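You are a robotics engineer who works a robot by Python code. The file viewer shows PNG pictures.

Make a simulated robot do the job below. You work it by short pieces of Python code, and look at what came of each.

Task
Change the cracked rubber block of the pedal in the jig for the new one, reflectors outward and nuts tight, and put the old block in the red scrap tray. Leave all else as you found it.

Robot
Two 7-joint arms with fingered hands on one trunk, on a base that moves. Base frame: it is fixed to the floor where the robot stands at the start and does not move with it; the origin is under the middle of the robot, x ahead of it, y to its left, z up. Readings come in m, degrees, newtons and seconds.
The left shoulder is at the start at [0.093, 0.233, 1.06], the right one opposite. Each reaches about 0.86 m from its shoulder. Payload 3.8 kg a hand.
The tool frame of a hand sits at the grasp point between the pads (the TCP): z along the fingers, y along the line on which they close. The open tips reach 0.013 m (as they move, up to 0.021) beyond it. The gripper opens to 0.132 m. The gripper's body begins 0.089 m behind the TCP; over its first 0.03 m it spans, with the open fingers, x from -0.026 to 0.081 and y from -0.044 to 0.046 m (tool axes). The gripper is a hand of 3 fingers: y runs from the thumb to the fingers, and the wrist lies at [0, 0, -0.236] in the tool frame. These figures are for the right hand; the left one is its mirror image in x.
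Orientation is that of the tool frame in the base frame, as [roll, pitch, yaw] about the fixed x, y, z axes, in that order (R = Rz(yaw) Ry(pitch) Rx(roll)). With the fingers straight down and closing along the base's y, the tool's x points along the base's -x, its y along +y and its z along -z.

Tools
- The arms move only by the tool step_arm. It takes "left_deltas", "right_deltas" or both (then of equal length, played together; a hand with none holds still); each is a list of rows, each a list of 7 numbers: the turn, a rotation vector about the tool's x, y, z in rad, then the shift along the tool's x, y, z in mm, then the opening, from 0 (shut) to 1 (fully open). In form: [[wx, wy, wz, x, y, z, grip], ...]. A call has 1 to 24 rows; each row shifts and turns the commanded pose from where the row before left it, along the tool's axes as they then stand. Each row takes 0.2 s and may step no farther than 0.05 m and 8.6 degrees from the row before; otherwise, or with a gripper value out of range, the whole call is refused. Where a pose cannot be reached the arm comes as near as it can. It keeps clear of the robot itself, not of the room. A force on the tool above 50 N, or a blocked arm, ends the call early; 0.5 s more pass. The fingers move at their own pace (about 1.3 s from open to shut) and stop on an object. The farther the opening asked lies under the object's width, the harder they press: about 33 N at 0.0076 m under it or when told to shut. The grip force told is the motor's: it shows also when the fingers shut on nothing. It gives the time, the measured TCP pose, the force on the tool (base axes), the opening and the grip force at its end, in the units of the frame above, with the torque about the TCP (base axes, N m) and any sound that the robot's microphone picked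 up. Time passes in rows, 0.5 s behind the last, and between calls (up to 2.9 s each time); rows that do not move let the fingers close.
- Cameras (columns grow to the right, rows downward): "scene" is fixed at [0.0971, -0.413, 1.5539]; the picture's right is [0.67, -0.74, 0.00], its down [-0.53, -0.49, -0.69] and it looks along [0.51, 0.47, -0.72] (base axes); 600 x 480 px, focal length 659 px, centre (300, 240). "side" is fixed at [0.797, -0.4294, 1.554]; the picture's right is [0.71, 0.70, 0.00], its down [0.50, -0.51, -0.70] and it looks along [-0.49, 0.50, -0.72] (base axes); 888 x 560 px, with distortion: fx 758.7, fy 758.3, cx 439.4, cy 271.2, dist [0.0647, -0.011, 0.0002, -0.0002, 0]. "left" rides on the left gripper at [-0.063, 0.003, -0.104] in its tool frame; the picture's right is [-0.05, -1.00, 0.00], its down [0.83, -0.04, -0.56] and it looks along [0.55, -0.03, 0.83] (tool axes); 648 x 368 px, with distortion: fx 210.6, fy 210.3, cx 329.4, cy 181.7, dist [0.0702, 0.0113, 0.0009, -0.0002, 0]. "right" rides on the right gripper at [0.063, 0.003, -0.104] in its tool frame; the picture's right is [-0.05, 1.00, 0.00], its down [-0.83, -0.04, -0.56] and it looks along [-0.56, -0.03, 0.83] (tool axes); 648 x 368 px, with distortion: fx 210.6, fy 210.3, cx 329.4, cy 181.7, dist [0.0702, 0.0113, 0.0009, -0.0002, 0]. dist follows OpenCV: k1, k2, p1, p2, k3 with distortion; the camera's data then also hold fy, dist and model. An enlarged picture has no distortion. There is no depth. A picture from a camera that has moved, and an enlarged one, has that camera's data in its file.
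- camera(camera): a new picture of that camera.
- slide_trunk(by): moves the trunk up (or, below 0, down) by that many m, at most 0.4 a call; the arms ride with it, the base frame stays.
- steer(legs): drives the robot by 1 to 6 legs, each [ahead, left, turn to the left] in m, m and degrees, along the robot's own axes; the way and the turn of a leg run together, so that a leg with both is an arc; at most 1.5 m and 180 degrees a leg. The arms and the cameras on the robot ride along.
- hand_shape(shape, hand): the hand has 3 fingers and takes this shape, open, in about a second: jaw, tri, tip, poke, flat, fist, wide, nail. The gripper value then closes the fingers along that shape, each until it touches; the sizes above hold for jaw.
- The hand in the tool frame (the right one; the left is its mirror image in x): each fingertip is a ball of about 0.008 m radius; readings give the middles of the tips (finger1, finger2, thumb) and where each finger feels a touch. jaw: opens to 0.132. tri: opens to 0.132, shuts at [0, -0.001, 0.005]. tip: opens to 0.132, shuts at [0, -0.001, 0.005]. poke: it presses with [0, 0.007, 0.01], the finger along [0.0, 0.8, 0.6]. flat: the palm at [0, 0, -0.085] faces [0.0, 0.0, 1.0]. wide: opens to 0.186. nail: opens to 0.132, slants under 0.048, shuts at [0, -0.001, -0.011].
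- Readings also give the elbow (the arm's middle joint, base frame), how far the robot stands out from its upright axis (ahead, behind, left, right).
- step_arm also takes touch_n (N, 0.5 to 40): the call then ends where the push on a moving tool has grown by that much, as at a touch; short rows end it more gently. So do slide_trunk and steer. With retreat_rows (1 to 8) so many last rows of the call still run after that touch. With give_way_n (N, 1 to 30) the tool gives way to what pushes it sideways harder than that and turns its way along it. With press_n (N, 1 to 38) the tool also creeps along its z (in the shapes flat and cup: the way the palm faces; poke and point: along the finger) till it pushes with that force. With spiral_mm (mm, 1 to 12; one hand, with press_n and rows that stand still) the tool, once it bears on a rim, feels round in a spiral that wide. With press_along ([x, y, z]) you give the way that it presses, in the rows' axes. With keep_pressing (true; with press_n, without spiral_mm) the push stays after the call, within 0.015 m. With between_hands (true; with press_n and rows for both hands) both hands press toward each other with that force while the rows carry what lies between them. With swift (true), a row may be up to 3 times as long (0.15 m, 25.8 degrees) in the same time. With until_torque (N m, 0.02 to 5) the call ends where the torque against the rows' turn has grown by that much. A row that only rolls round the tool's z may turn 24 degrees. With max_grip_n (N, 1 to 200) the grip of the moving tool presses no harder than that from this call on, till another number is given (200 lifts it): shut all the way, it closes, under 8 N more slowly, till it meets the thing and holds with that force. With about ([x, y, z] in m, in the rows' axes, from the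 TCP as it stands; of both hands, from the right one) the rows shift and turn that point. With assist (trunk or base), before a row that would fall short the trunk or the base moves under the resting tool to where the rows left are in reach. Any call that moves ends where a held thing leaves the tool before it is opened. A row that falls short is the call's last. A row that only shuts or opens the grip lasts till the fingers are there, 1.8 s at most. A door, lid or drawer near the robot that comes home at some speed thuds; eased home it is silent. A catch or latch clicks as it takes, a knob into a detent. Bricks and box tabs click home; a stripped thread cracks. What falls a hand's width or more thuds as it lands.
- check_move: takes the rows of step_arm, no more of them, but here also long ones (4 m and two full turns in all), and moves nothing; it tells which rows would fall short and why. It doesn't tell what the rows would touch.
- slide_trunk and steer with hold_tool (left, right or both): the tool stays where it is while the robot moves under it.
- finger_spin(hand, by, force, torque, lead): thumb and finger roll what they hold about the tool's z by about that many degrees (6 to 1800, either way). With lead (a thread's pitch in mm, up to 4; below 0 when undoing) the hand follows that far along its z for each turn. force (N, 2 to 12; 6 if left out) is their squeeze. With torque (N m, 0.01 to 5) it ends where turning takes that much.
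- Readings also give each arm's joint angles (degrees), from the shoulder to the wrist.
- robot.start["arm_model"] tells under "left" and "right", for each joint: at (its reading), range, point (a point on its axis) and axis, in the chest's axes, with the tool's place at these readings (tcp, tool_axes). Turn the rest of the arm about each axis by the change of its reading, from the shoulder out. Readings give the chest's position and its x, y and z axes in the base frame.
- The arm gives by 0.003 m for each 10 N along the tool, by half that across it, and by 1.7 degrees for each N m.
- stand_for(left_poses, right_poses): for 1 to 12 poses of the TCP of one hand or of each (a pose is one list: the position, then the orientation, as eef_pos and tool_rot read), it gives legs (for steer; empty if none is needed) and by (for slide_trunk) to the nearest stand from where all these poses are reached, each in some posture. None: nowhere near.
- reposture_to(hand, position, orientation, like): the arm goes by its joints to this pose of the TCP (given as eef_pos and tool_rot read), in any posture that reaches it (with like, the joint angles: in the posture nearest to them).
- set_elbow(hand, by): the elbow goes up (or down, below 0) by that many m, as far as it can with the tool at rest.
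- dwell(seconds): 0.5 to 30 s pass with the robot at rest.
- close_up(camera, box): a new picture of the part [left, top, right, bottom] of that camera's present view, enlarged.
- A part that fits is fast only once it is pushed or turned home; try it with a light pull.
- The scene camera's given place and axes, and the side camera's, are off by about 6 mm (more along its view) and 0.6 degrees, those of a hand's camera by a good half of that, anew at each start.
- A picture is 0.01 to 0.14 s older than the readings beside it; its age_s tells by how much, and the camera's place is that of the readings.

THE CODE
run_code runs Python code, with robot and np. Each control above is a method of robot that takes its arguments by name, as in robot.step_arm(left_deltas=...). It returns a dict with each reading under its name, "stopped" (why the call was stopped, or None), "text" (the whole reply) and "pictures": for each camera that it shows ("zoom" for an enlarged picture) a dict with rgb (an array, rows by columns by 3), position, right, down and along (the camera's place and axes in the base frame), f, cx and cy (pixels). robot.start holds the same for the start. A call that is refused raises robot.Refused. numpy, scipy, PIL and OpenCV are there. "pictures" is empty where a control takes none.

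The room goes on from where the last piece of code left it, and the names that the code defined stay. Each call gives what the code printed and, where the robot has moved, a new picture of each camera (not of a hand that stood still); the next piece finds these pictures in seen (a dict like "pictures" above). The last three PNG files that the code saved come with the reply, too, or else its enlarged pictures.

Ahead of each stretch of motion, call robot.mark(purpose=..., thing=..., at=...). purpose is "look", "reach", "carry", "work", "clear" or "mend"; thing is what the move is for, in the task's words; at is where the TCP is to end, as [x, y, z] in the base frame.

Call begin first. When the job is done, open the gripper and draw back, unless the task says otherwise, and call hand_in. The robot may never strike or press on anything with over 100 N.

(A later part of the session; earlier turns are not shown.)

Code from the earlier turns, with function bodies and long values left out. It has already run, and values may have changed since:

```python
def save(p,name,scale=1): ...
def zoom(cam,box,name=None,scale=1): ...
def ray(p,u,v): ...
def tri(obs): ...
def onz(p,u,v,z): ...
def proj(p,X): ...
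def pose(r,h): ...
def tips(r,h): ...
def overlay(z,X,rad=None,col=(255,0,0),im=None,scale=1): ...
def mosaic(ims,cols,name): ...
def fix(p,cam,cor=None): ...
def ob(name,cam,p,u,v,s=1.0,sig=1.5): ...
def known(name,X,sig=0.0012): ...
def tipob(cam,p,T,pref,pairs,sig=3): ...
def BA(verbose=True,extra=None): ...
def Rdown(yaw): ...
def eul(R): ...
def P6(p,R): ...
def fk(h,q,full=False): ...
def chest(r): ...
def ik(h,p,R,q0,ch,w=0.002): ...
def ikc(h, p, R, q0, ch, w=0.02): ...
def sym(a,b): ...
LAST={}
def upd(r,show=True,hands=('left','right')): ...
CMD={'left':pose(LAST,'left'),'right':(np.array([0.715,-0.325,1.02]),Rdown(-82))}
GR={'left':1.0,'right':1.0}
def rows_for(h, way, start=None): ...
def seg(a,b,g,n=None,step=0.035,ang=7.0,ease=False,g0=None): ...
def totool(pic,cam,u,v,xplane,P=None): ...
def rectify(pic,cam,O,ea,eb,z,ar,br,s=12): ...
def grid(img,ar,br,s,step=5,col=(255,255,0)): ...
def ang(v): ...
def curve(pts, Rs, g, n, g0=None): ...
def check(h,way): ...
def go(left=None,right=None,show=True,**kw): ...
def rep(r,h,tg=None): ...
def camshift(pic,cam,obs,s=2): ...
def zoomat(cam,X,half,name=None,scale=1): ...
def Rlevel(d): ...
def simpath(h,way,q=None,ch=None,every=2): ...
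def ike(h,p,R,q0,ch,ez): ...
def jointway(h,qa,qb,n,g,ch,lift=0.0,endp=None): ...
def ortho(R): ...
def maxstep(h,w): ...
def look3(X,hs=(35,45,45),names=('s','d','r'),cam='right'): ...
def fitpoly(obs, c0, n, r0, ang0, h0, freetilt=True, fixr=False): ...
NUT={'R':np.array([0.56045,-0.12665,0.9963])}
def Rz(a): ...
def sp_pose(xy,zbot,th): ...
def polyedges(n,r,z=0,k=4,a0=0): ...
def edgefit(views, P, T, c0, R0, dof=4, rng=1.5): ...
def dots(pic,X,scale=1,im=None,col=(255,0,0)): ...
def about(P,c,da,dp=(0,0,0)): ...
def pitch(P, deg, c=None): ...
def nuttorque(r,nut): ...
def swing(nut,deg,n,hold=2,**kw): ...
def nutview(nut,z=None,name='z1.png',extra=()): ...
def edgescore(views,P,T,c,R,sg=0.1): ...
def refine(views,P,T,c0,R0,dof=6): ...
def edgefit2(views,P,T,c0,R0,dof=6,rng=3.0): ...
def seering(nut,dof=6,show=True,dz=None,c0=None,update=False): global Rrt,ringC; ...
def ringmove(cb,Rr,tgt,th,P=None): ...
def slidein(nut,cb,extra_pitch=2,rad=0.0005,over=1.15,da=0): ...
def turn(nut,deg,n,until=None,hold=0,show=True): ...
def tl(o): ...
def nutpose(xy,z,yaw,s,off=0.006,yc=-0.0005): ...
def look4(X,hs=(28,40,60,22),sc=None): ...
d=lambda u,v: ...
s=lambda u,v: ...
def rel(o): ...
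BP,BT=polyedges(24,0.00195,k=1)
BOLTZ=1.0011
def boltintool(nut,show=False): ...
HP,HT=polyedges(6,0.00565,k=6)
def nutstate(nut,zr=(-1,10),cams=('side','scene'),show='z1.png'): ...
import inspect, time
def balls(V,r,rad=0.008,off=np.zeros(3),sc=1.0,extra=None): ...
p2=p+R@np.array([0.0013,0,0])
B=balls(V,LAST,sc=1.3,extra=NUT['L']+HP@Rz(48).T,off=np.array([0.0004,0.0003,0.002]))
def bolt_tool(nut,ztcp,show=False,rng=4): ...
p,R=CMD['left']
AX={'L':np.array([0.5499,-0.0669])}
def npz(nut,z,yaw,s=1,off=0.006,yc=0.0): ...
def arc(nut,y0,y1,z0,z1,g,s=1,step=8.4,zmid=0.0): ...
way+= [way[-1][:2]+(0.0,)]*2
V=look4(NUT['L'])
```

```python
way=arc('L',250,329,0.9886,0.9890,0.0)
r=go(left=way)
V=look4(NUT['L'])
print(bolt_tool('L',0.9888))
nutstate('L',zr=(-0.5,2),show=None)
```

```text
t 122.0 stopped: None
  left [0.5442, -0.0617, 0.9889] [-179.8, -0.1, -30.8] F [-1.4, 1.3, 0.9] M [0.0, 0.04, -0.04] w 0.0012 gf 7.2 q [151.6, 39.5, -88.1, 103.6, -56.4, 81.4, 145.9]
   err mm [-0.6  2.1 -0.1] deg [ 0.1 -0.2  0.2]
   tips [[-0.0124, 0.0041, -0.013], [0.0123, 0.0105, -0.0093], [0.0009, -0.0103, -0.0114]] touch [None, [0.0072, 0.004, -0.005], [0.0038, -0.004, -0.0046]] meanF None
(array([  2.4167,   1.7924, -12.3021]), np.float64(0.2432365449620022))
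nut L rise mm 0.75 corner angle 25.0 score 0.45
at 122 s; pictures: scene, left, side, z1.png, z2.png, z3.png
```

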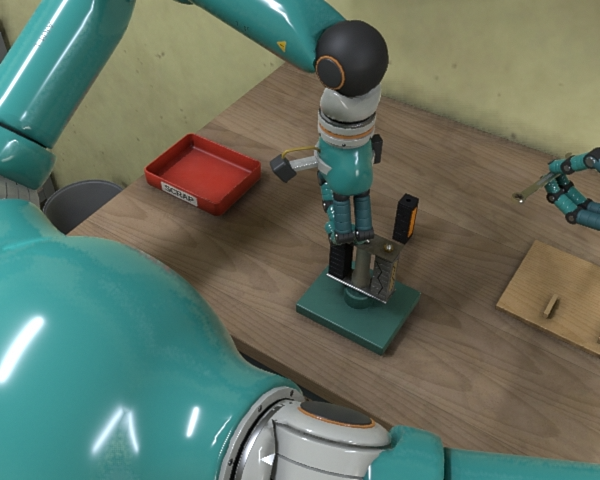

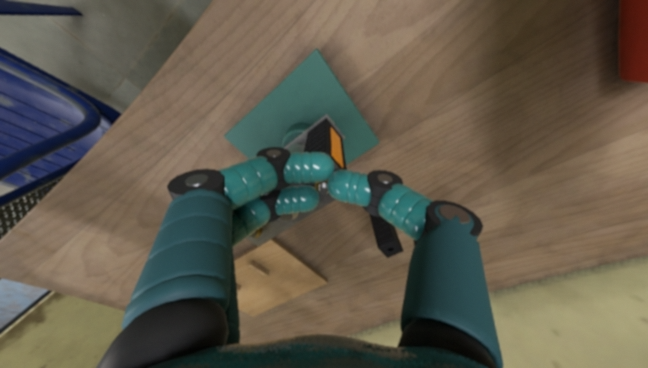

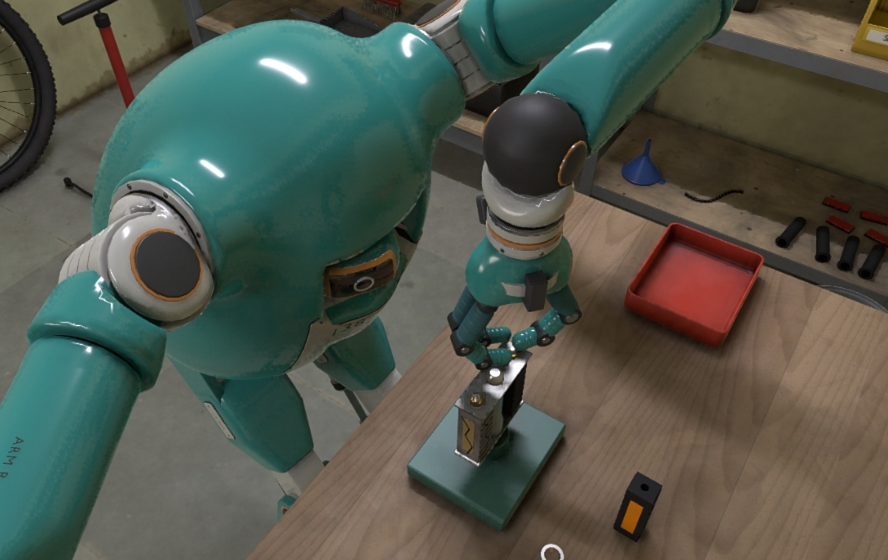

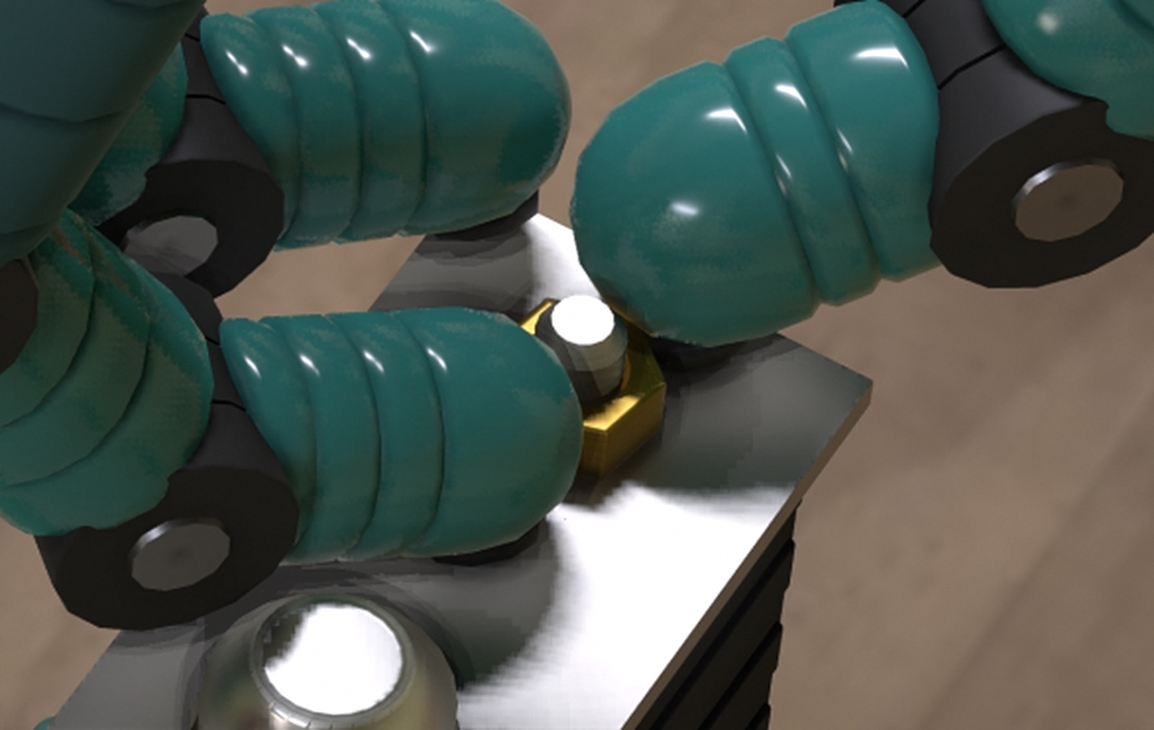

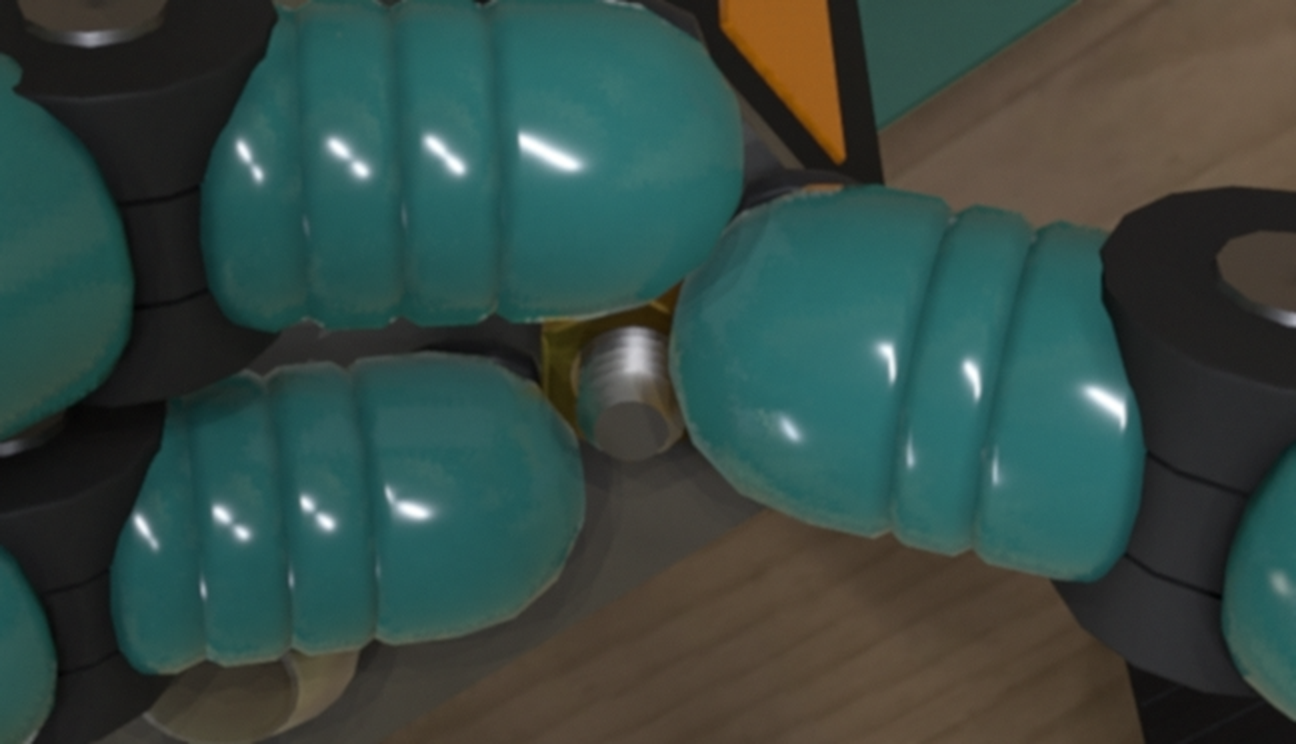

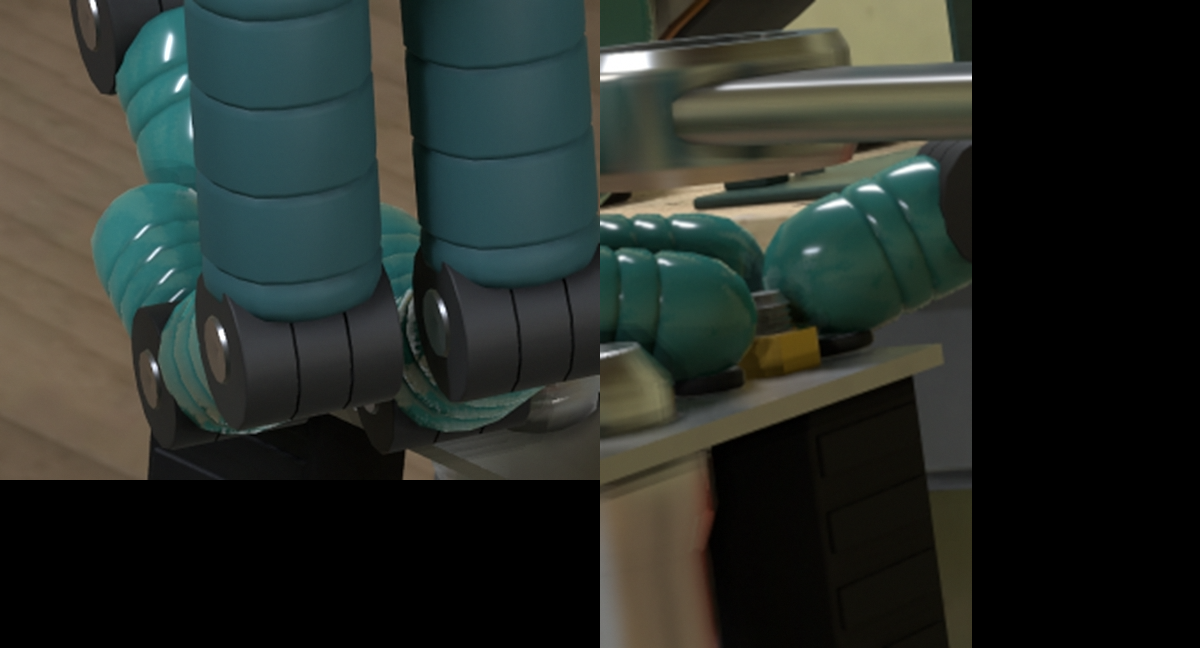

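```python
def goa(way,ab,show=True,**kw):
    ab=np.array(ab,float);p,R=CMD['left']
    rows=rows_for('left',[(q+S@ab,S,g) for q,S,g in way],start=(p+R@ab,R))
    rows=[[0.0 if abs(x)<1e-7 else x for x in row] for row in rows]
    r=robot.step_arm(left_deltas=rows,about=[float(x) for x in ab],**kw);upd(r,False);GR['left']=way[-1][2]
    if r['stopped'] is None: CMD['left']=(np.array(way[-1][0]),way[-1][1])
    else: CMD['left']=pose(r,'left')
    if show: print('t',r['t'],'stopped:',r['stopped']);rep(r,'left',way[-1])
    return r
def yawof(R): return np.degrees(np.arctan2(R[1,0],R[0,0]))%360
def cycle(nut,ya,yb,zg,s=1,lift=0.001,op=0.10,step=20,show=True,**kw):
    # open, roll to ya, pinch at height zg, roll to yb
    p,R=CMD['left'];y=yawof(R);zo=zg+lift
    w=[(p,R,op),npz(nut,zo,y,s)+(op,)]
    w+=arc(nut,y,ya,zo,zo,op,s,step)
    w+=[npz(nut,zg,ya,s)+(op*0.7,),npz(nut,zg,ya,s)+(0.0,)]
    w+=arc(nut,ya,yb,zg,zg,0.0,s,step)
    return goa(w,[s*0.006,0,0],show,**kw)
r=cycle('L',209,329,0.9890)
V=look4(NUT['L'])
nutstate('L',zr=(-0.5,2),show=None)
```

```text
Traceback (most recent call last):
  File "code85", line 19, in <module>
    r=cycle('L',209,329,0.9890)
  File "code85", line 18, in cycle
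    return goa(w,[s*0.006,0,0],show,**kw)
  File "code85", line 5, in goa
    r=robot.step_arm(left_deltas=rows,about=[float(x) for x in ab],**kw);upd(r,False);GR['left']=way[-1][2]
Refused: row 3 steps farther than a row can; nothing moved
at 122 s; pictures: scene, side
```

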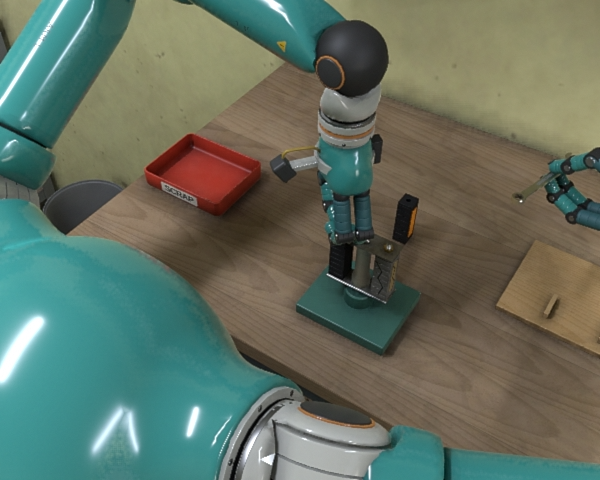

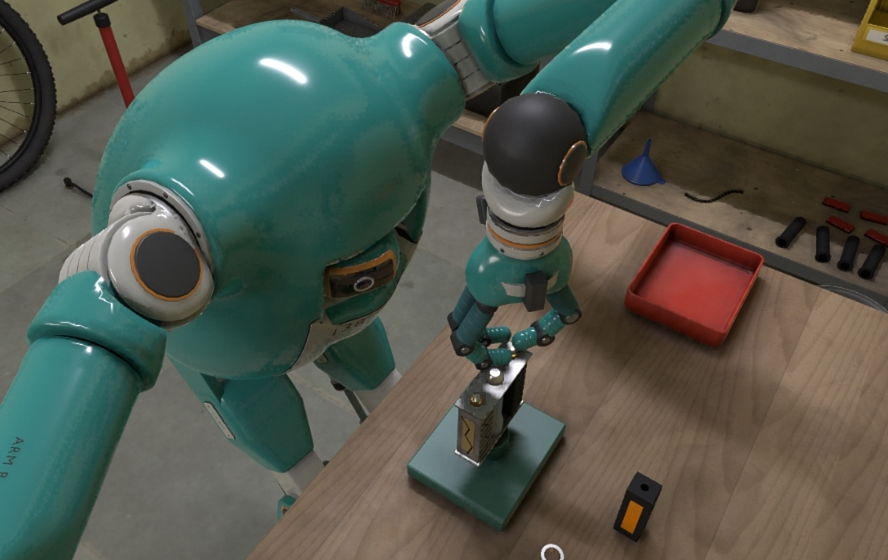

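```python
def cycle(nut,ya,yb,zg,s=1,lift=0.001,op=0.10,step=15.1,show=True,pitch_=0.001,**kw):
    # open, roll to ya, pinch at height zg, roll to yb
    p,R=CMD['left'];y=yawof(R);zo=zg+lift
    w=[(p,R,op),npz(nut,zo,y,s)+(op,)]
    w+=arc(nut,y,ya,zo,zo,op,s,step)
    w+=[npz(nut,zg,ya,s)+(op*0.7,),npz(nut,zg,ya,s)+(0.0,)]
    w+=arc(nut,ya,yb,zg,zg+pitch_*(yb-ya)/360,0.0,s,step)
    return go(left=w,show=show,swift=True,**kw)
r=cycle('L',209,329,0.9890)
V=look4(NUT['L'])
nutstate('L',zr=(-0.5,2),show=None)
```

```text
t 127.7 stopped: None
  left [0.5424, -0.0607, 0.9878] [179.9, -0.1, -30.7] F [-2.6, 1.3, 3.0] M [-0.01, -0.02, -0.03] w 0.002 gf 7.7 q [151.7, 39.9, -87.8, 103.8, -56.3, 81.4, 146.1]
   err mm [-2.4  3.1 -1.5] deg [-0.1 -0.   0.3]
   tips [[-0.0124, 0.0041, -0.013], [0.0123, 0.0105, -0.0093], [0.0009, -0.0103, -0.0114]] touch [None, [0.0085, 0.0059, -0.0055], [0.0049, -0.0039, -0.0045]] meanF None
nut L rise mm 1.05 corner angle 27.0 score 0.48
at 128 s; pictures: scene, side, z1.png, z2.png, z3.png
```

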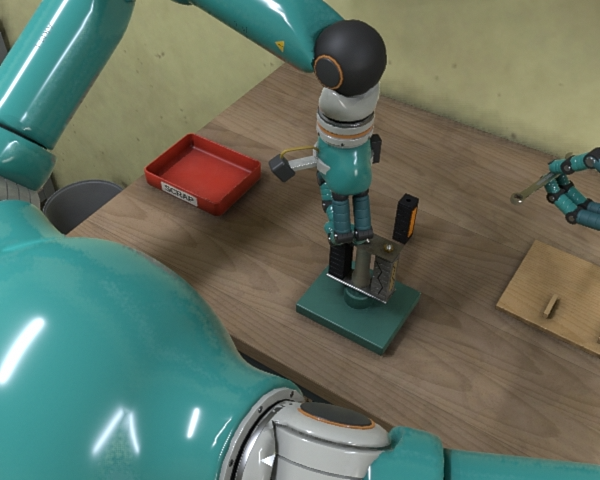

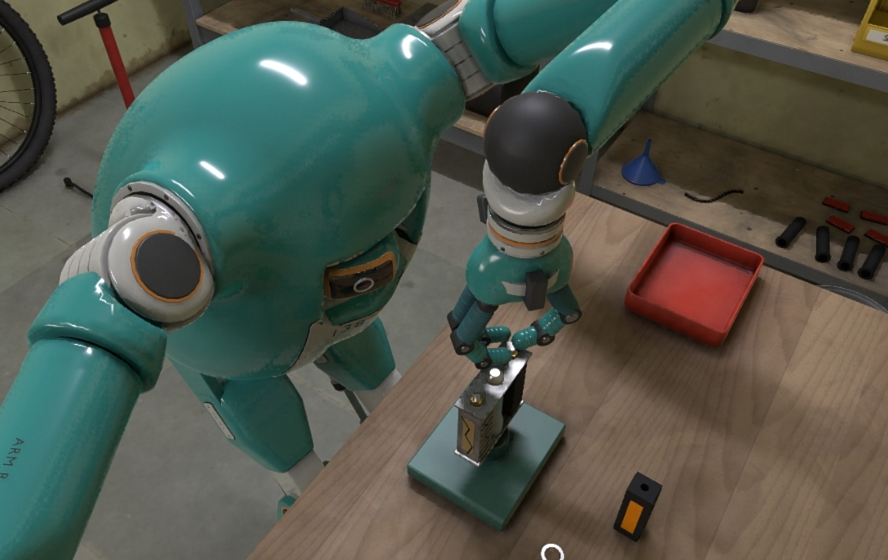

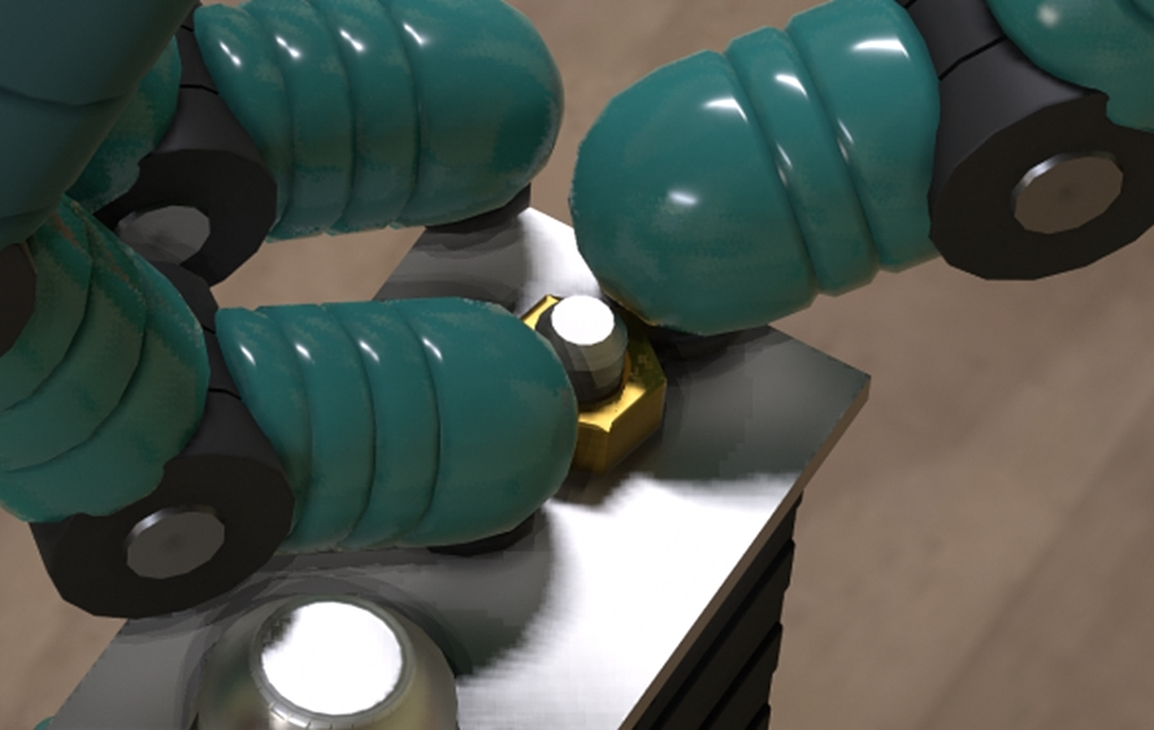

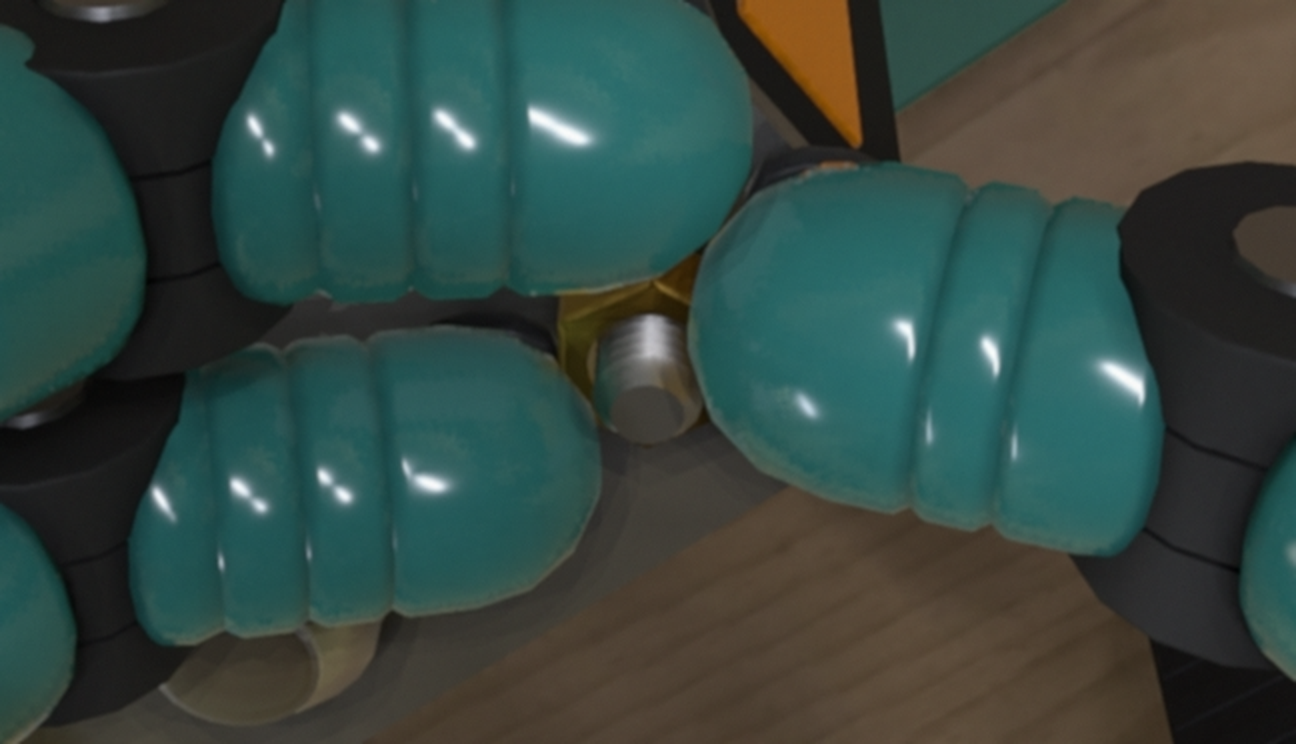

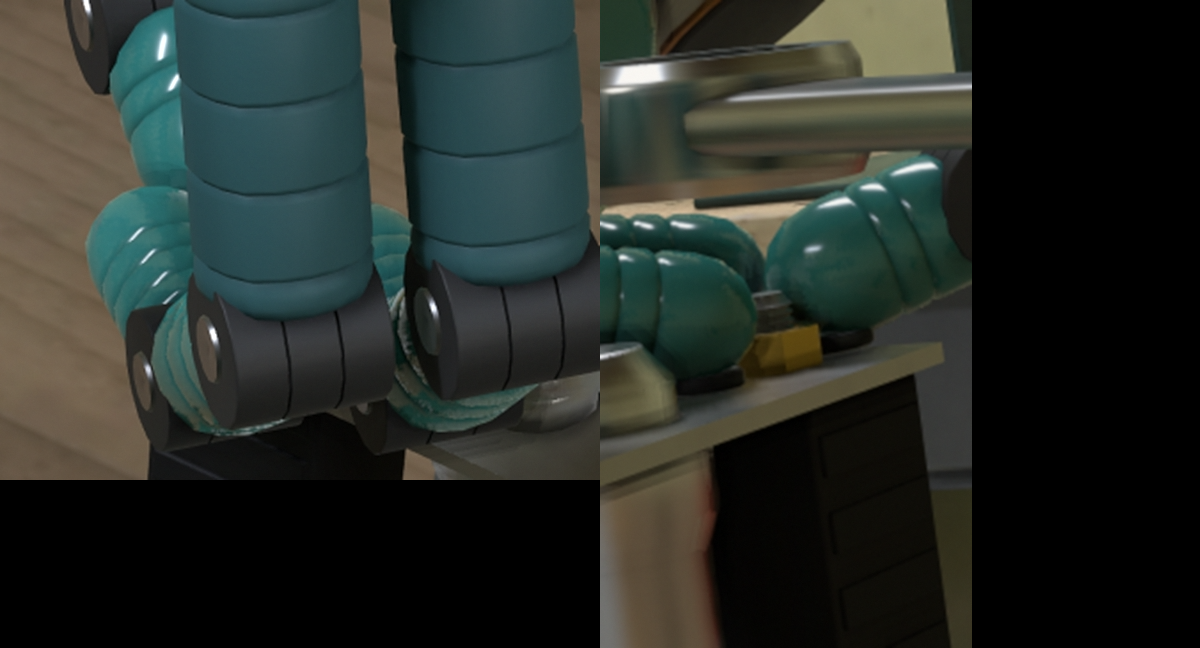

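```python
def brief(r):
    p,R=pose(r,'left');c=CMD['left'][0]
    print('t',r['t'],r['stopped'],'err',np.round((p-c)*1000,1),'F',r['left_ft_force'],'M',r['left_moment'],'w',r['left_gripper_width'],'touch',[None if t is None else list(np.round(np.array(t)*1000,1)) for t in (r.get('left_touch') or [])],'chest',r['chest position'],r.get('sound'))
TURN={'L':32+99+120}
for k in range(4):
    zg=0.9887+TURN['L']/360*0.001
    r=cycle('L',209,329,zg,show=False);brief(r)
    if r['stopped']: break
    TURN['L']+=120
    nutstate('L',zr=(TURN['L']/360-1,TURN['L']/360+1.5),show=None,cams=('side',))
V=look4(NUT['L'])
```

```text
t 133.3 None err [-0.8  1.8 -0.3] F [-0.1, -0.4, 3.4] M [-0.01, -0.01, -0.02] w 0.002 touch [None, [np.float64(7.7), np.float64(4.9), np.float64(-4.0)], [np.float64(3.8), np.float64(-5.0), np.float64(-4.3)]] chest [0.214, -0.0376, 1.0508] None
nut L rise mm 1.13 corner angle 29.0 score 0.38
t 139.4 None err [-0.5  1.7 -0.2] F [-1.2, 1.8, 2.2] M [-0.03, -0.04, 0.01] w 0.0011 touch [None, [np.float64(8.4), np.float64(5.4), np.float64(-3.6)], [np.float64(3.8), np.float64(-5.0), np.float64(-3.9)]] chest [0.2131, -0.0368, 1.0521] None
nut L rise mm 1.41 corner angle 28.0 score 0.35
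t 145.3 None err [-1.1  2.3 -1.2] F [-1.9, 1.5, 3.2] M [-0.04, -0.01, -0.05] w 0.0023 touch [None, [np.float64(7.5), np.float64(4.9), np.float64(-4.3)], [np.float64(4.6), np.float64(-4.5), np.float64(-3.5)]] chest [0.2131, -0.0368, 1.0517] None
nut L rise mm 1.8 corner angle 30.0 score 0.37
t 151.2 None err [-1.8  2.9 -1.7] F [-4.5, 0.4, 2.4] M [0.0, -0.03, -0.01] w 0.001 touch [None, [np.float64(10.0), np.float64(4.7), np.float64(-7.2)], [np.float64(4.9), np.float64(-3.6), np.float64(-4.1)]] chest [0.2142, -0.0376, 1.0504] None
nut L rise mm 1.88 corner angle 46.0 score 0.39
at 151 s; pictures: scene, side, z1.png, z2.png, z3.png
```

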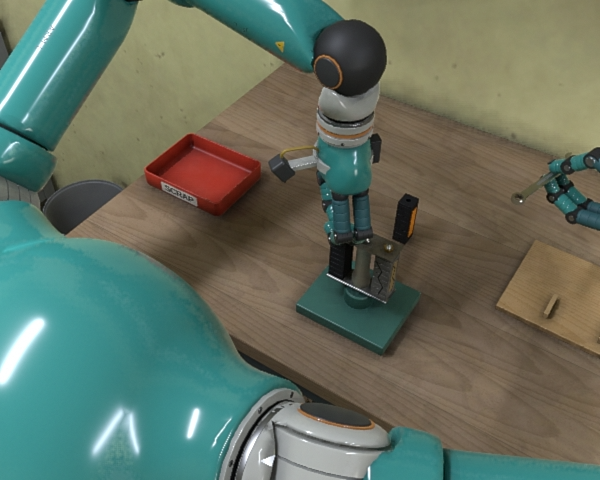

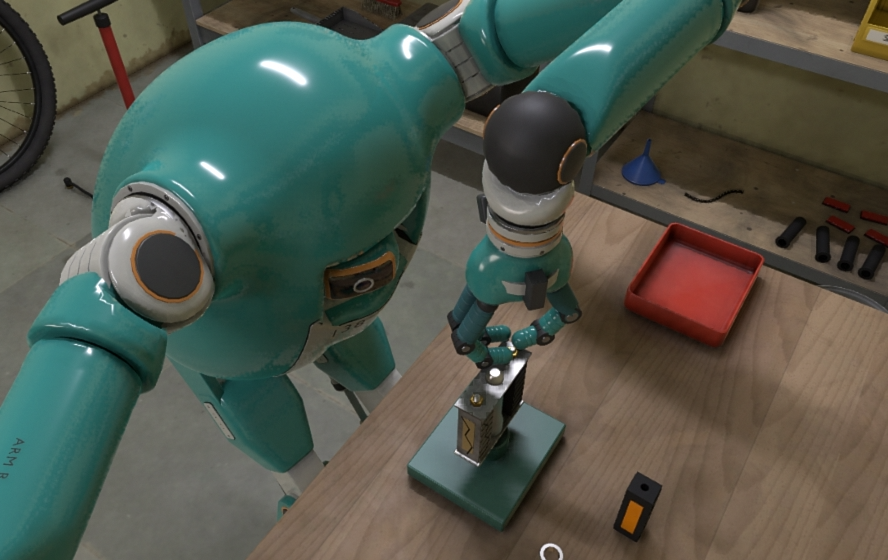

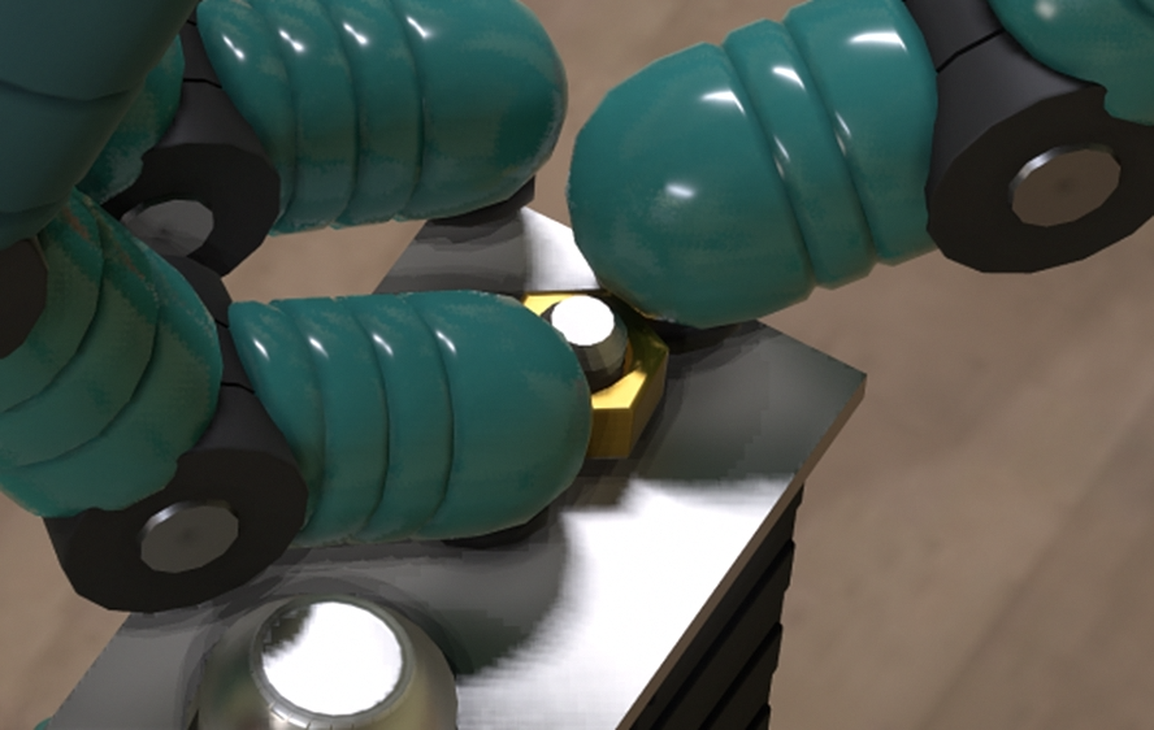

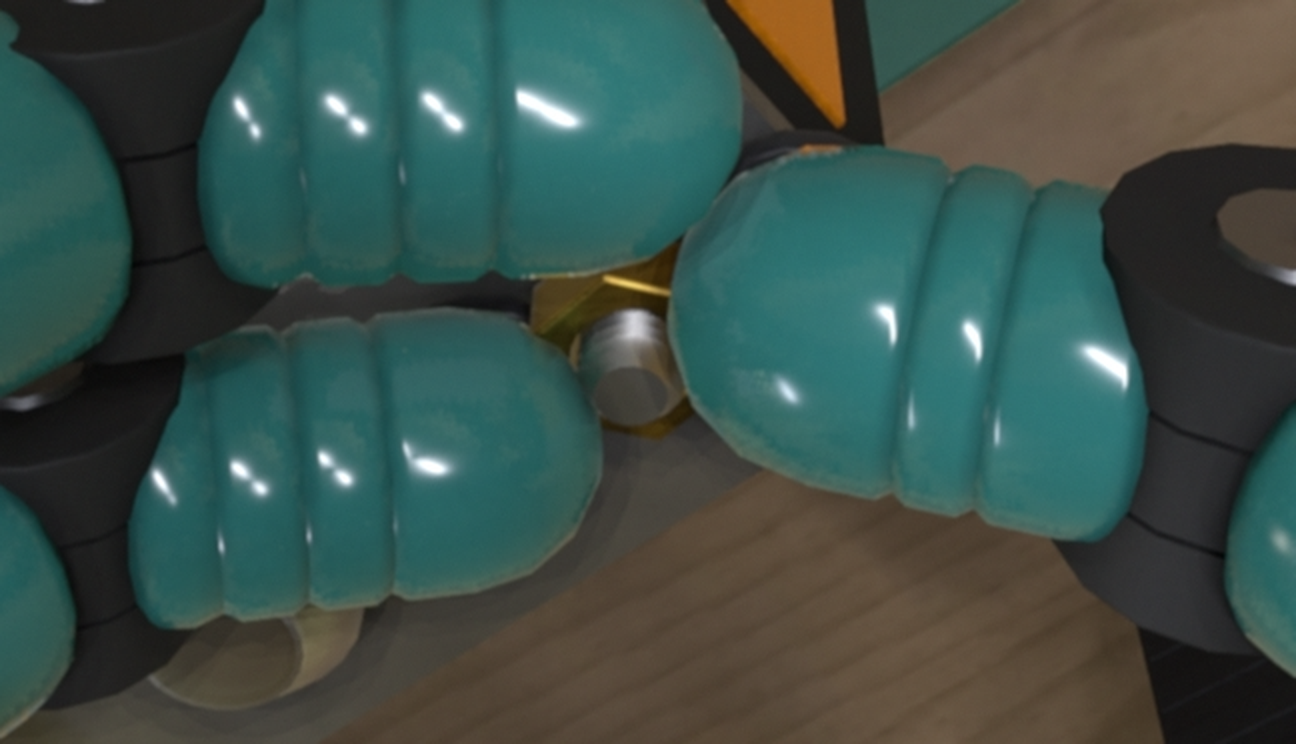

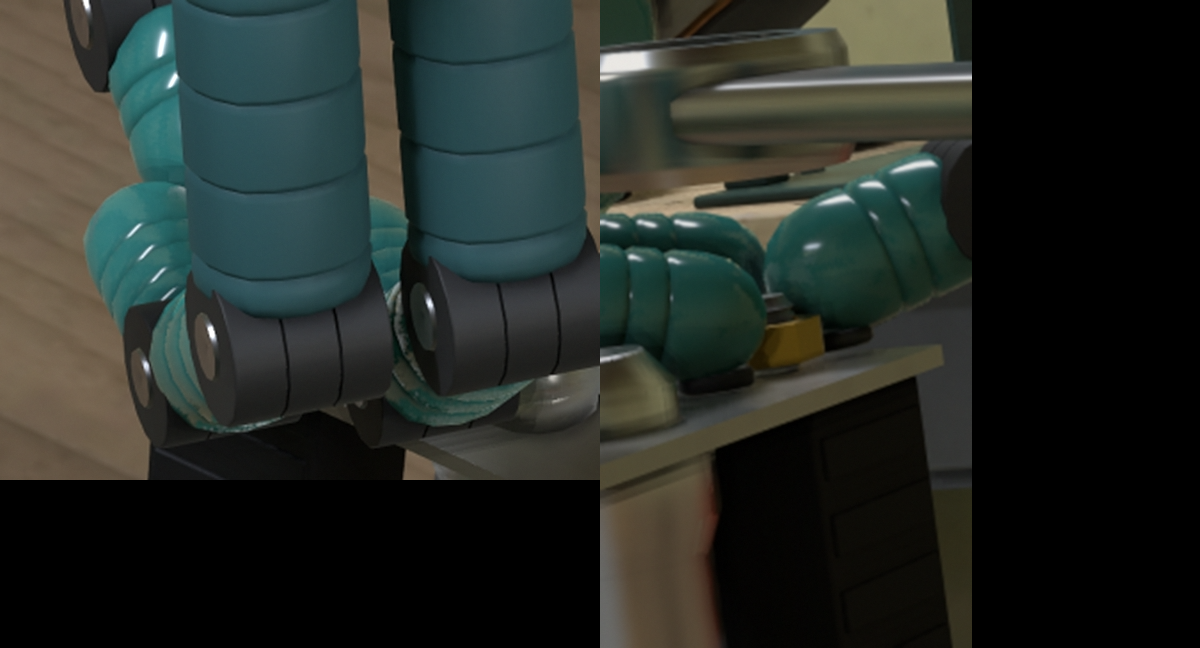

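```python
p,R=pose(LAST,'left')
def onplane(v,uv,O,n):
    o,d=ray(v,uv) if isinstance(ray(v,uv),tuple) else (np.array(v['position']),ray(v,uv))
    t=((O-o)@n)/(d@n);return o+t*d
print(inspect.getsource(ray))
for uv,x in(((1067,185),0.0088),((190,537),0.012+0.008),((165,226),-0.012+0.008)):
    X=onplane(V['side'],np.array(uv)/1.3,p+R@[x,0,0],R[:,0]);print(np.round(R.T@(X-p)*1000,1))
print(LAST['left_fingertips'])
B=balls(V,LAST,sc=1.3,extra=NUT['L']+[0,0,0.002]+HP@Rz(46).T)
B['side'].save('z1.png');mosaic([B['scene'],B['right'].rotate(-90,expand=True)],2,'z3.png')
```

```text
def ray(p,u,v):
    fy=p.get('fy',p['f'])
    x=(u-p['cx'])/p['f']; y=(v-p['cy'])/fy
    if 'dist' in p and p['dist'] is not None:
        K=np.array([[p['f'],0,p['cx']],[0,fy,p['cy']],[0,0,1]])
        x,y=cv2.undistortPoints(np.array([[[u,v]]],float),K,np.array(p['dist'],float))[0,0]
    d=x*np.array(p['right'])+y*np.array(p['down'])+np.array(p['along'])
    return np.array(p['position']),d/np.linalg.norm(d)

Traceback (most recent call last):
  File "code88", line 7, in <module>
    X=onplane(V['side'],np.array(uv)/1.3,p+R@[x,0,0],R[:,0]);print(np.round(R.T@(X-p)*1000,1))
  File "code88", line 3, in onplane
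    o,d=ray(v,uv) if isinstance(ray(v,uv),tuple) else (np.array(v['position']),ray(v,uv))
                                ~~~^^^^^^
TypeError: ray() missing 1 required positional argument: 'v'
at 151 s; pictures: none, as the robot has not moved
```

```python
def onplane(v,uv,O,n):
    o,d=ray(v,uv[0],uv[1]);t=((O-o)@n)/(d@n);return o+t*d
for uv,x in(((1067,185),0.0088),((190,537),0.012+0.008),((165,226),-0.012+0.008)):
    X=onplane(V['side'],np.array(uv)/1.3,p+R@[x,0,0],R[:,0]);print(np.round(R.T@(X-p)*1000,1))
print(LAST['left_fingertips'])
B=balls(V,LAST,sc=1.3,extra=NUT['L']+[0,0,0.002]+HP@Rz(46).T)
B['side'].save('z1.png');mosaic([B['scene'],B['right'].rotate(-90,expand=True)],2,'z3.png')
```

```text
[  8.8 -31.  -16.4]
[ 20.   31.1 -15.2]
[ -4.   25.1 -15. ]
[[-0.0126, 0.0042, -0.0127], [0.0126, 0.0095, -0.0102], [-0.0002, -0.0093, -0.0115]]
at 151 s; pictures: z1.png, z3.png
```

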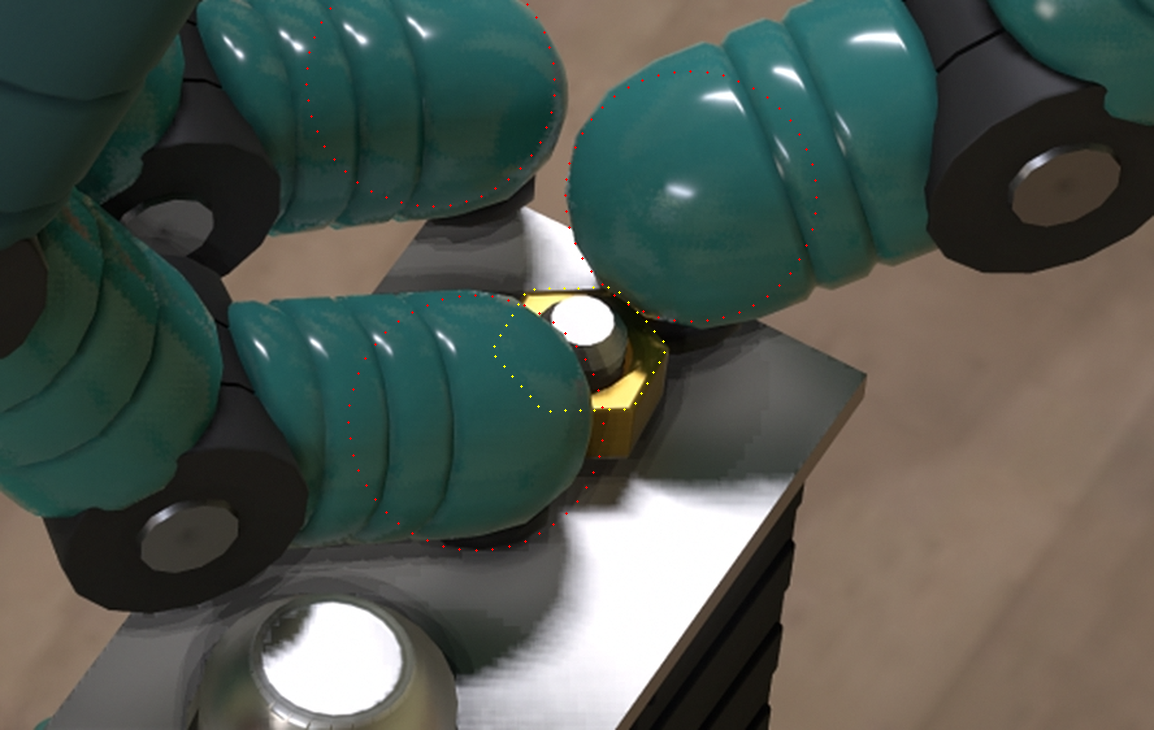

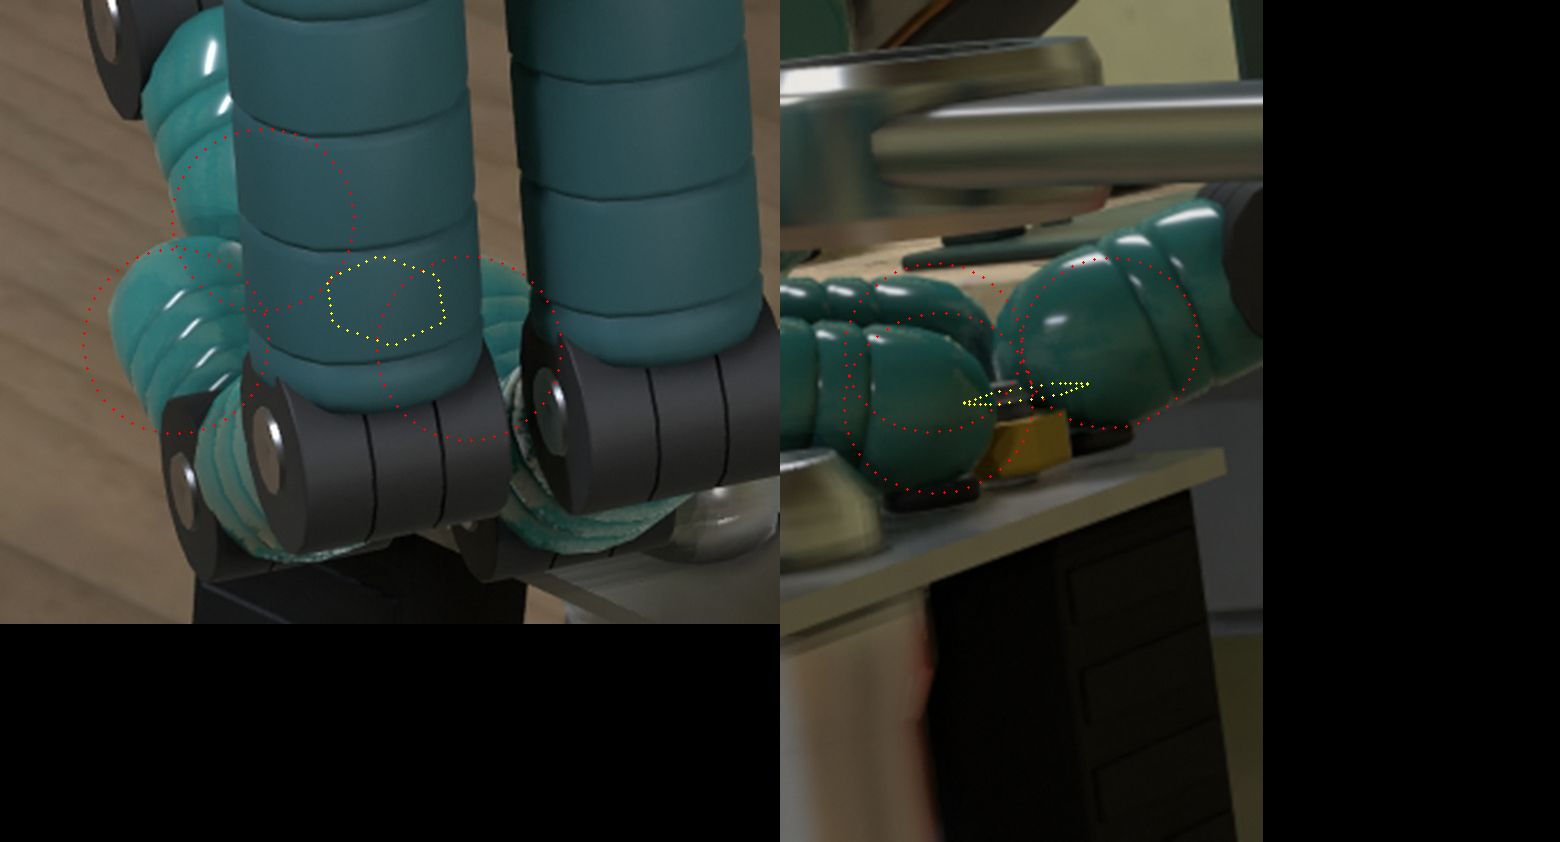

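```python
def brief(r):
    p,R=pose(r,'left');c=CMD['left'][0]
    T=[None if t is None else tuple(float(x) for x in np.round(np.array(t)*1000,1)) for t in (r.get('left_touch') or [])]
    print('t',r['t'],r['stopped'],'z',round(c[2],4),'err',np.round((p-c)*1000,1),'F',r['left_ft_force'],'M',r['left_moment'],'w',r['left_gripper_width'],'touch',T,[r[k] for k in r if 'sound' in k or 'hear' in k])
TURN['L']+=16
AX['L']=np.array([0.5502,-0.0672])
for k in range(2):
    zg=0.9906+TURN['L']/360*0.001
    r=cycle('L',209,329,zg,show=False,lift=0.0003,step=20.1);brief(r)
    if r['stopped']: break
    TURN['L']+=120
    nutstate('L',zr=(TURN['L']/360-1,TURN['L']/360+1.5),show=None,cams=('side',))
V=look4(NUT['L'])
```

```text
t 156.8 None z 0.993 err [-0.6  2.2 -1.7] F [-1.3, 1.8, 3.4] M [-0.06, -0.01, -0.02] w 0.0006 touch [None, (7.0, 6.2, -3.0), (5.6, -4.5, -3.3)] []
nut L rise mm 1.91 corner angle 31.0 score 0.34
t 161.9 None z 0.9933 err [-0.9  1.8 -2.1] F [-2.3, 2.2, -0.3] M [-0.01, -0.02, -0.01] w 0.0009 touch [None, (6.4, 6.5, -2.5), (4.4, -4.6, -4.2)] []
nut L rise mm 2.24 corner angle 31.0 score 0.36
at 162 s; pictures: scene, side, z1.png, z2.png, z3.png
```

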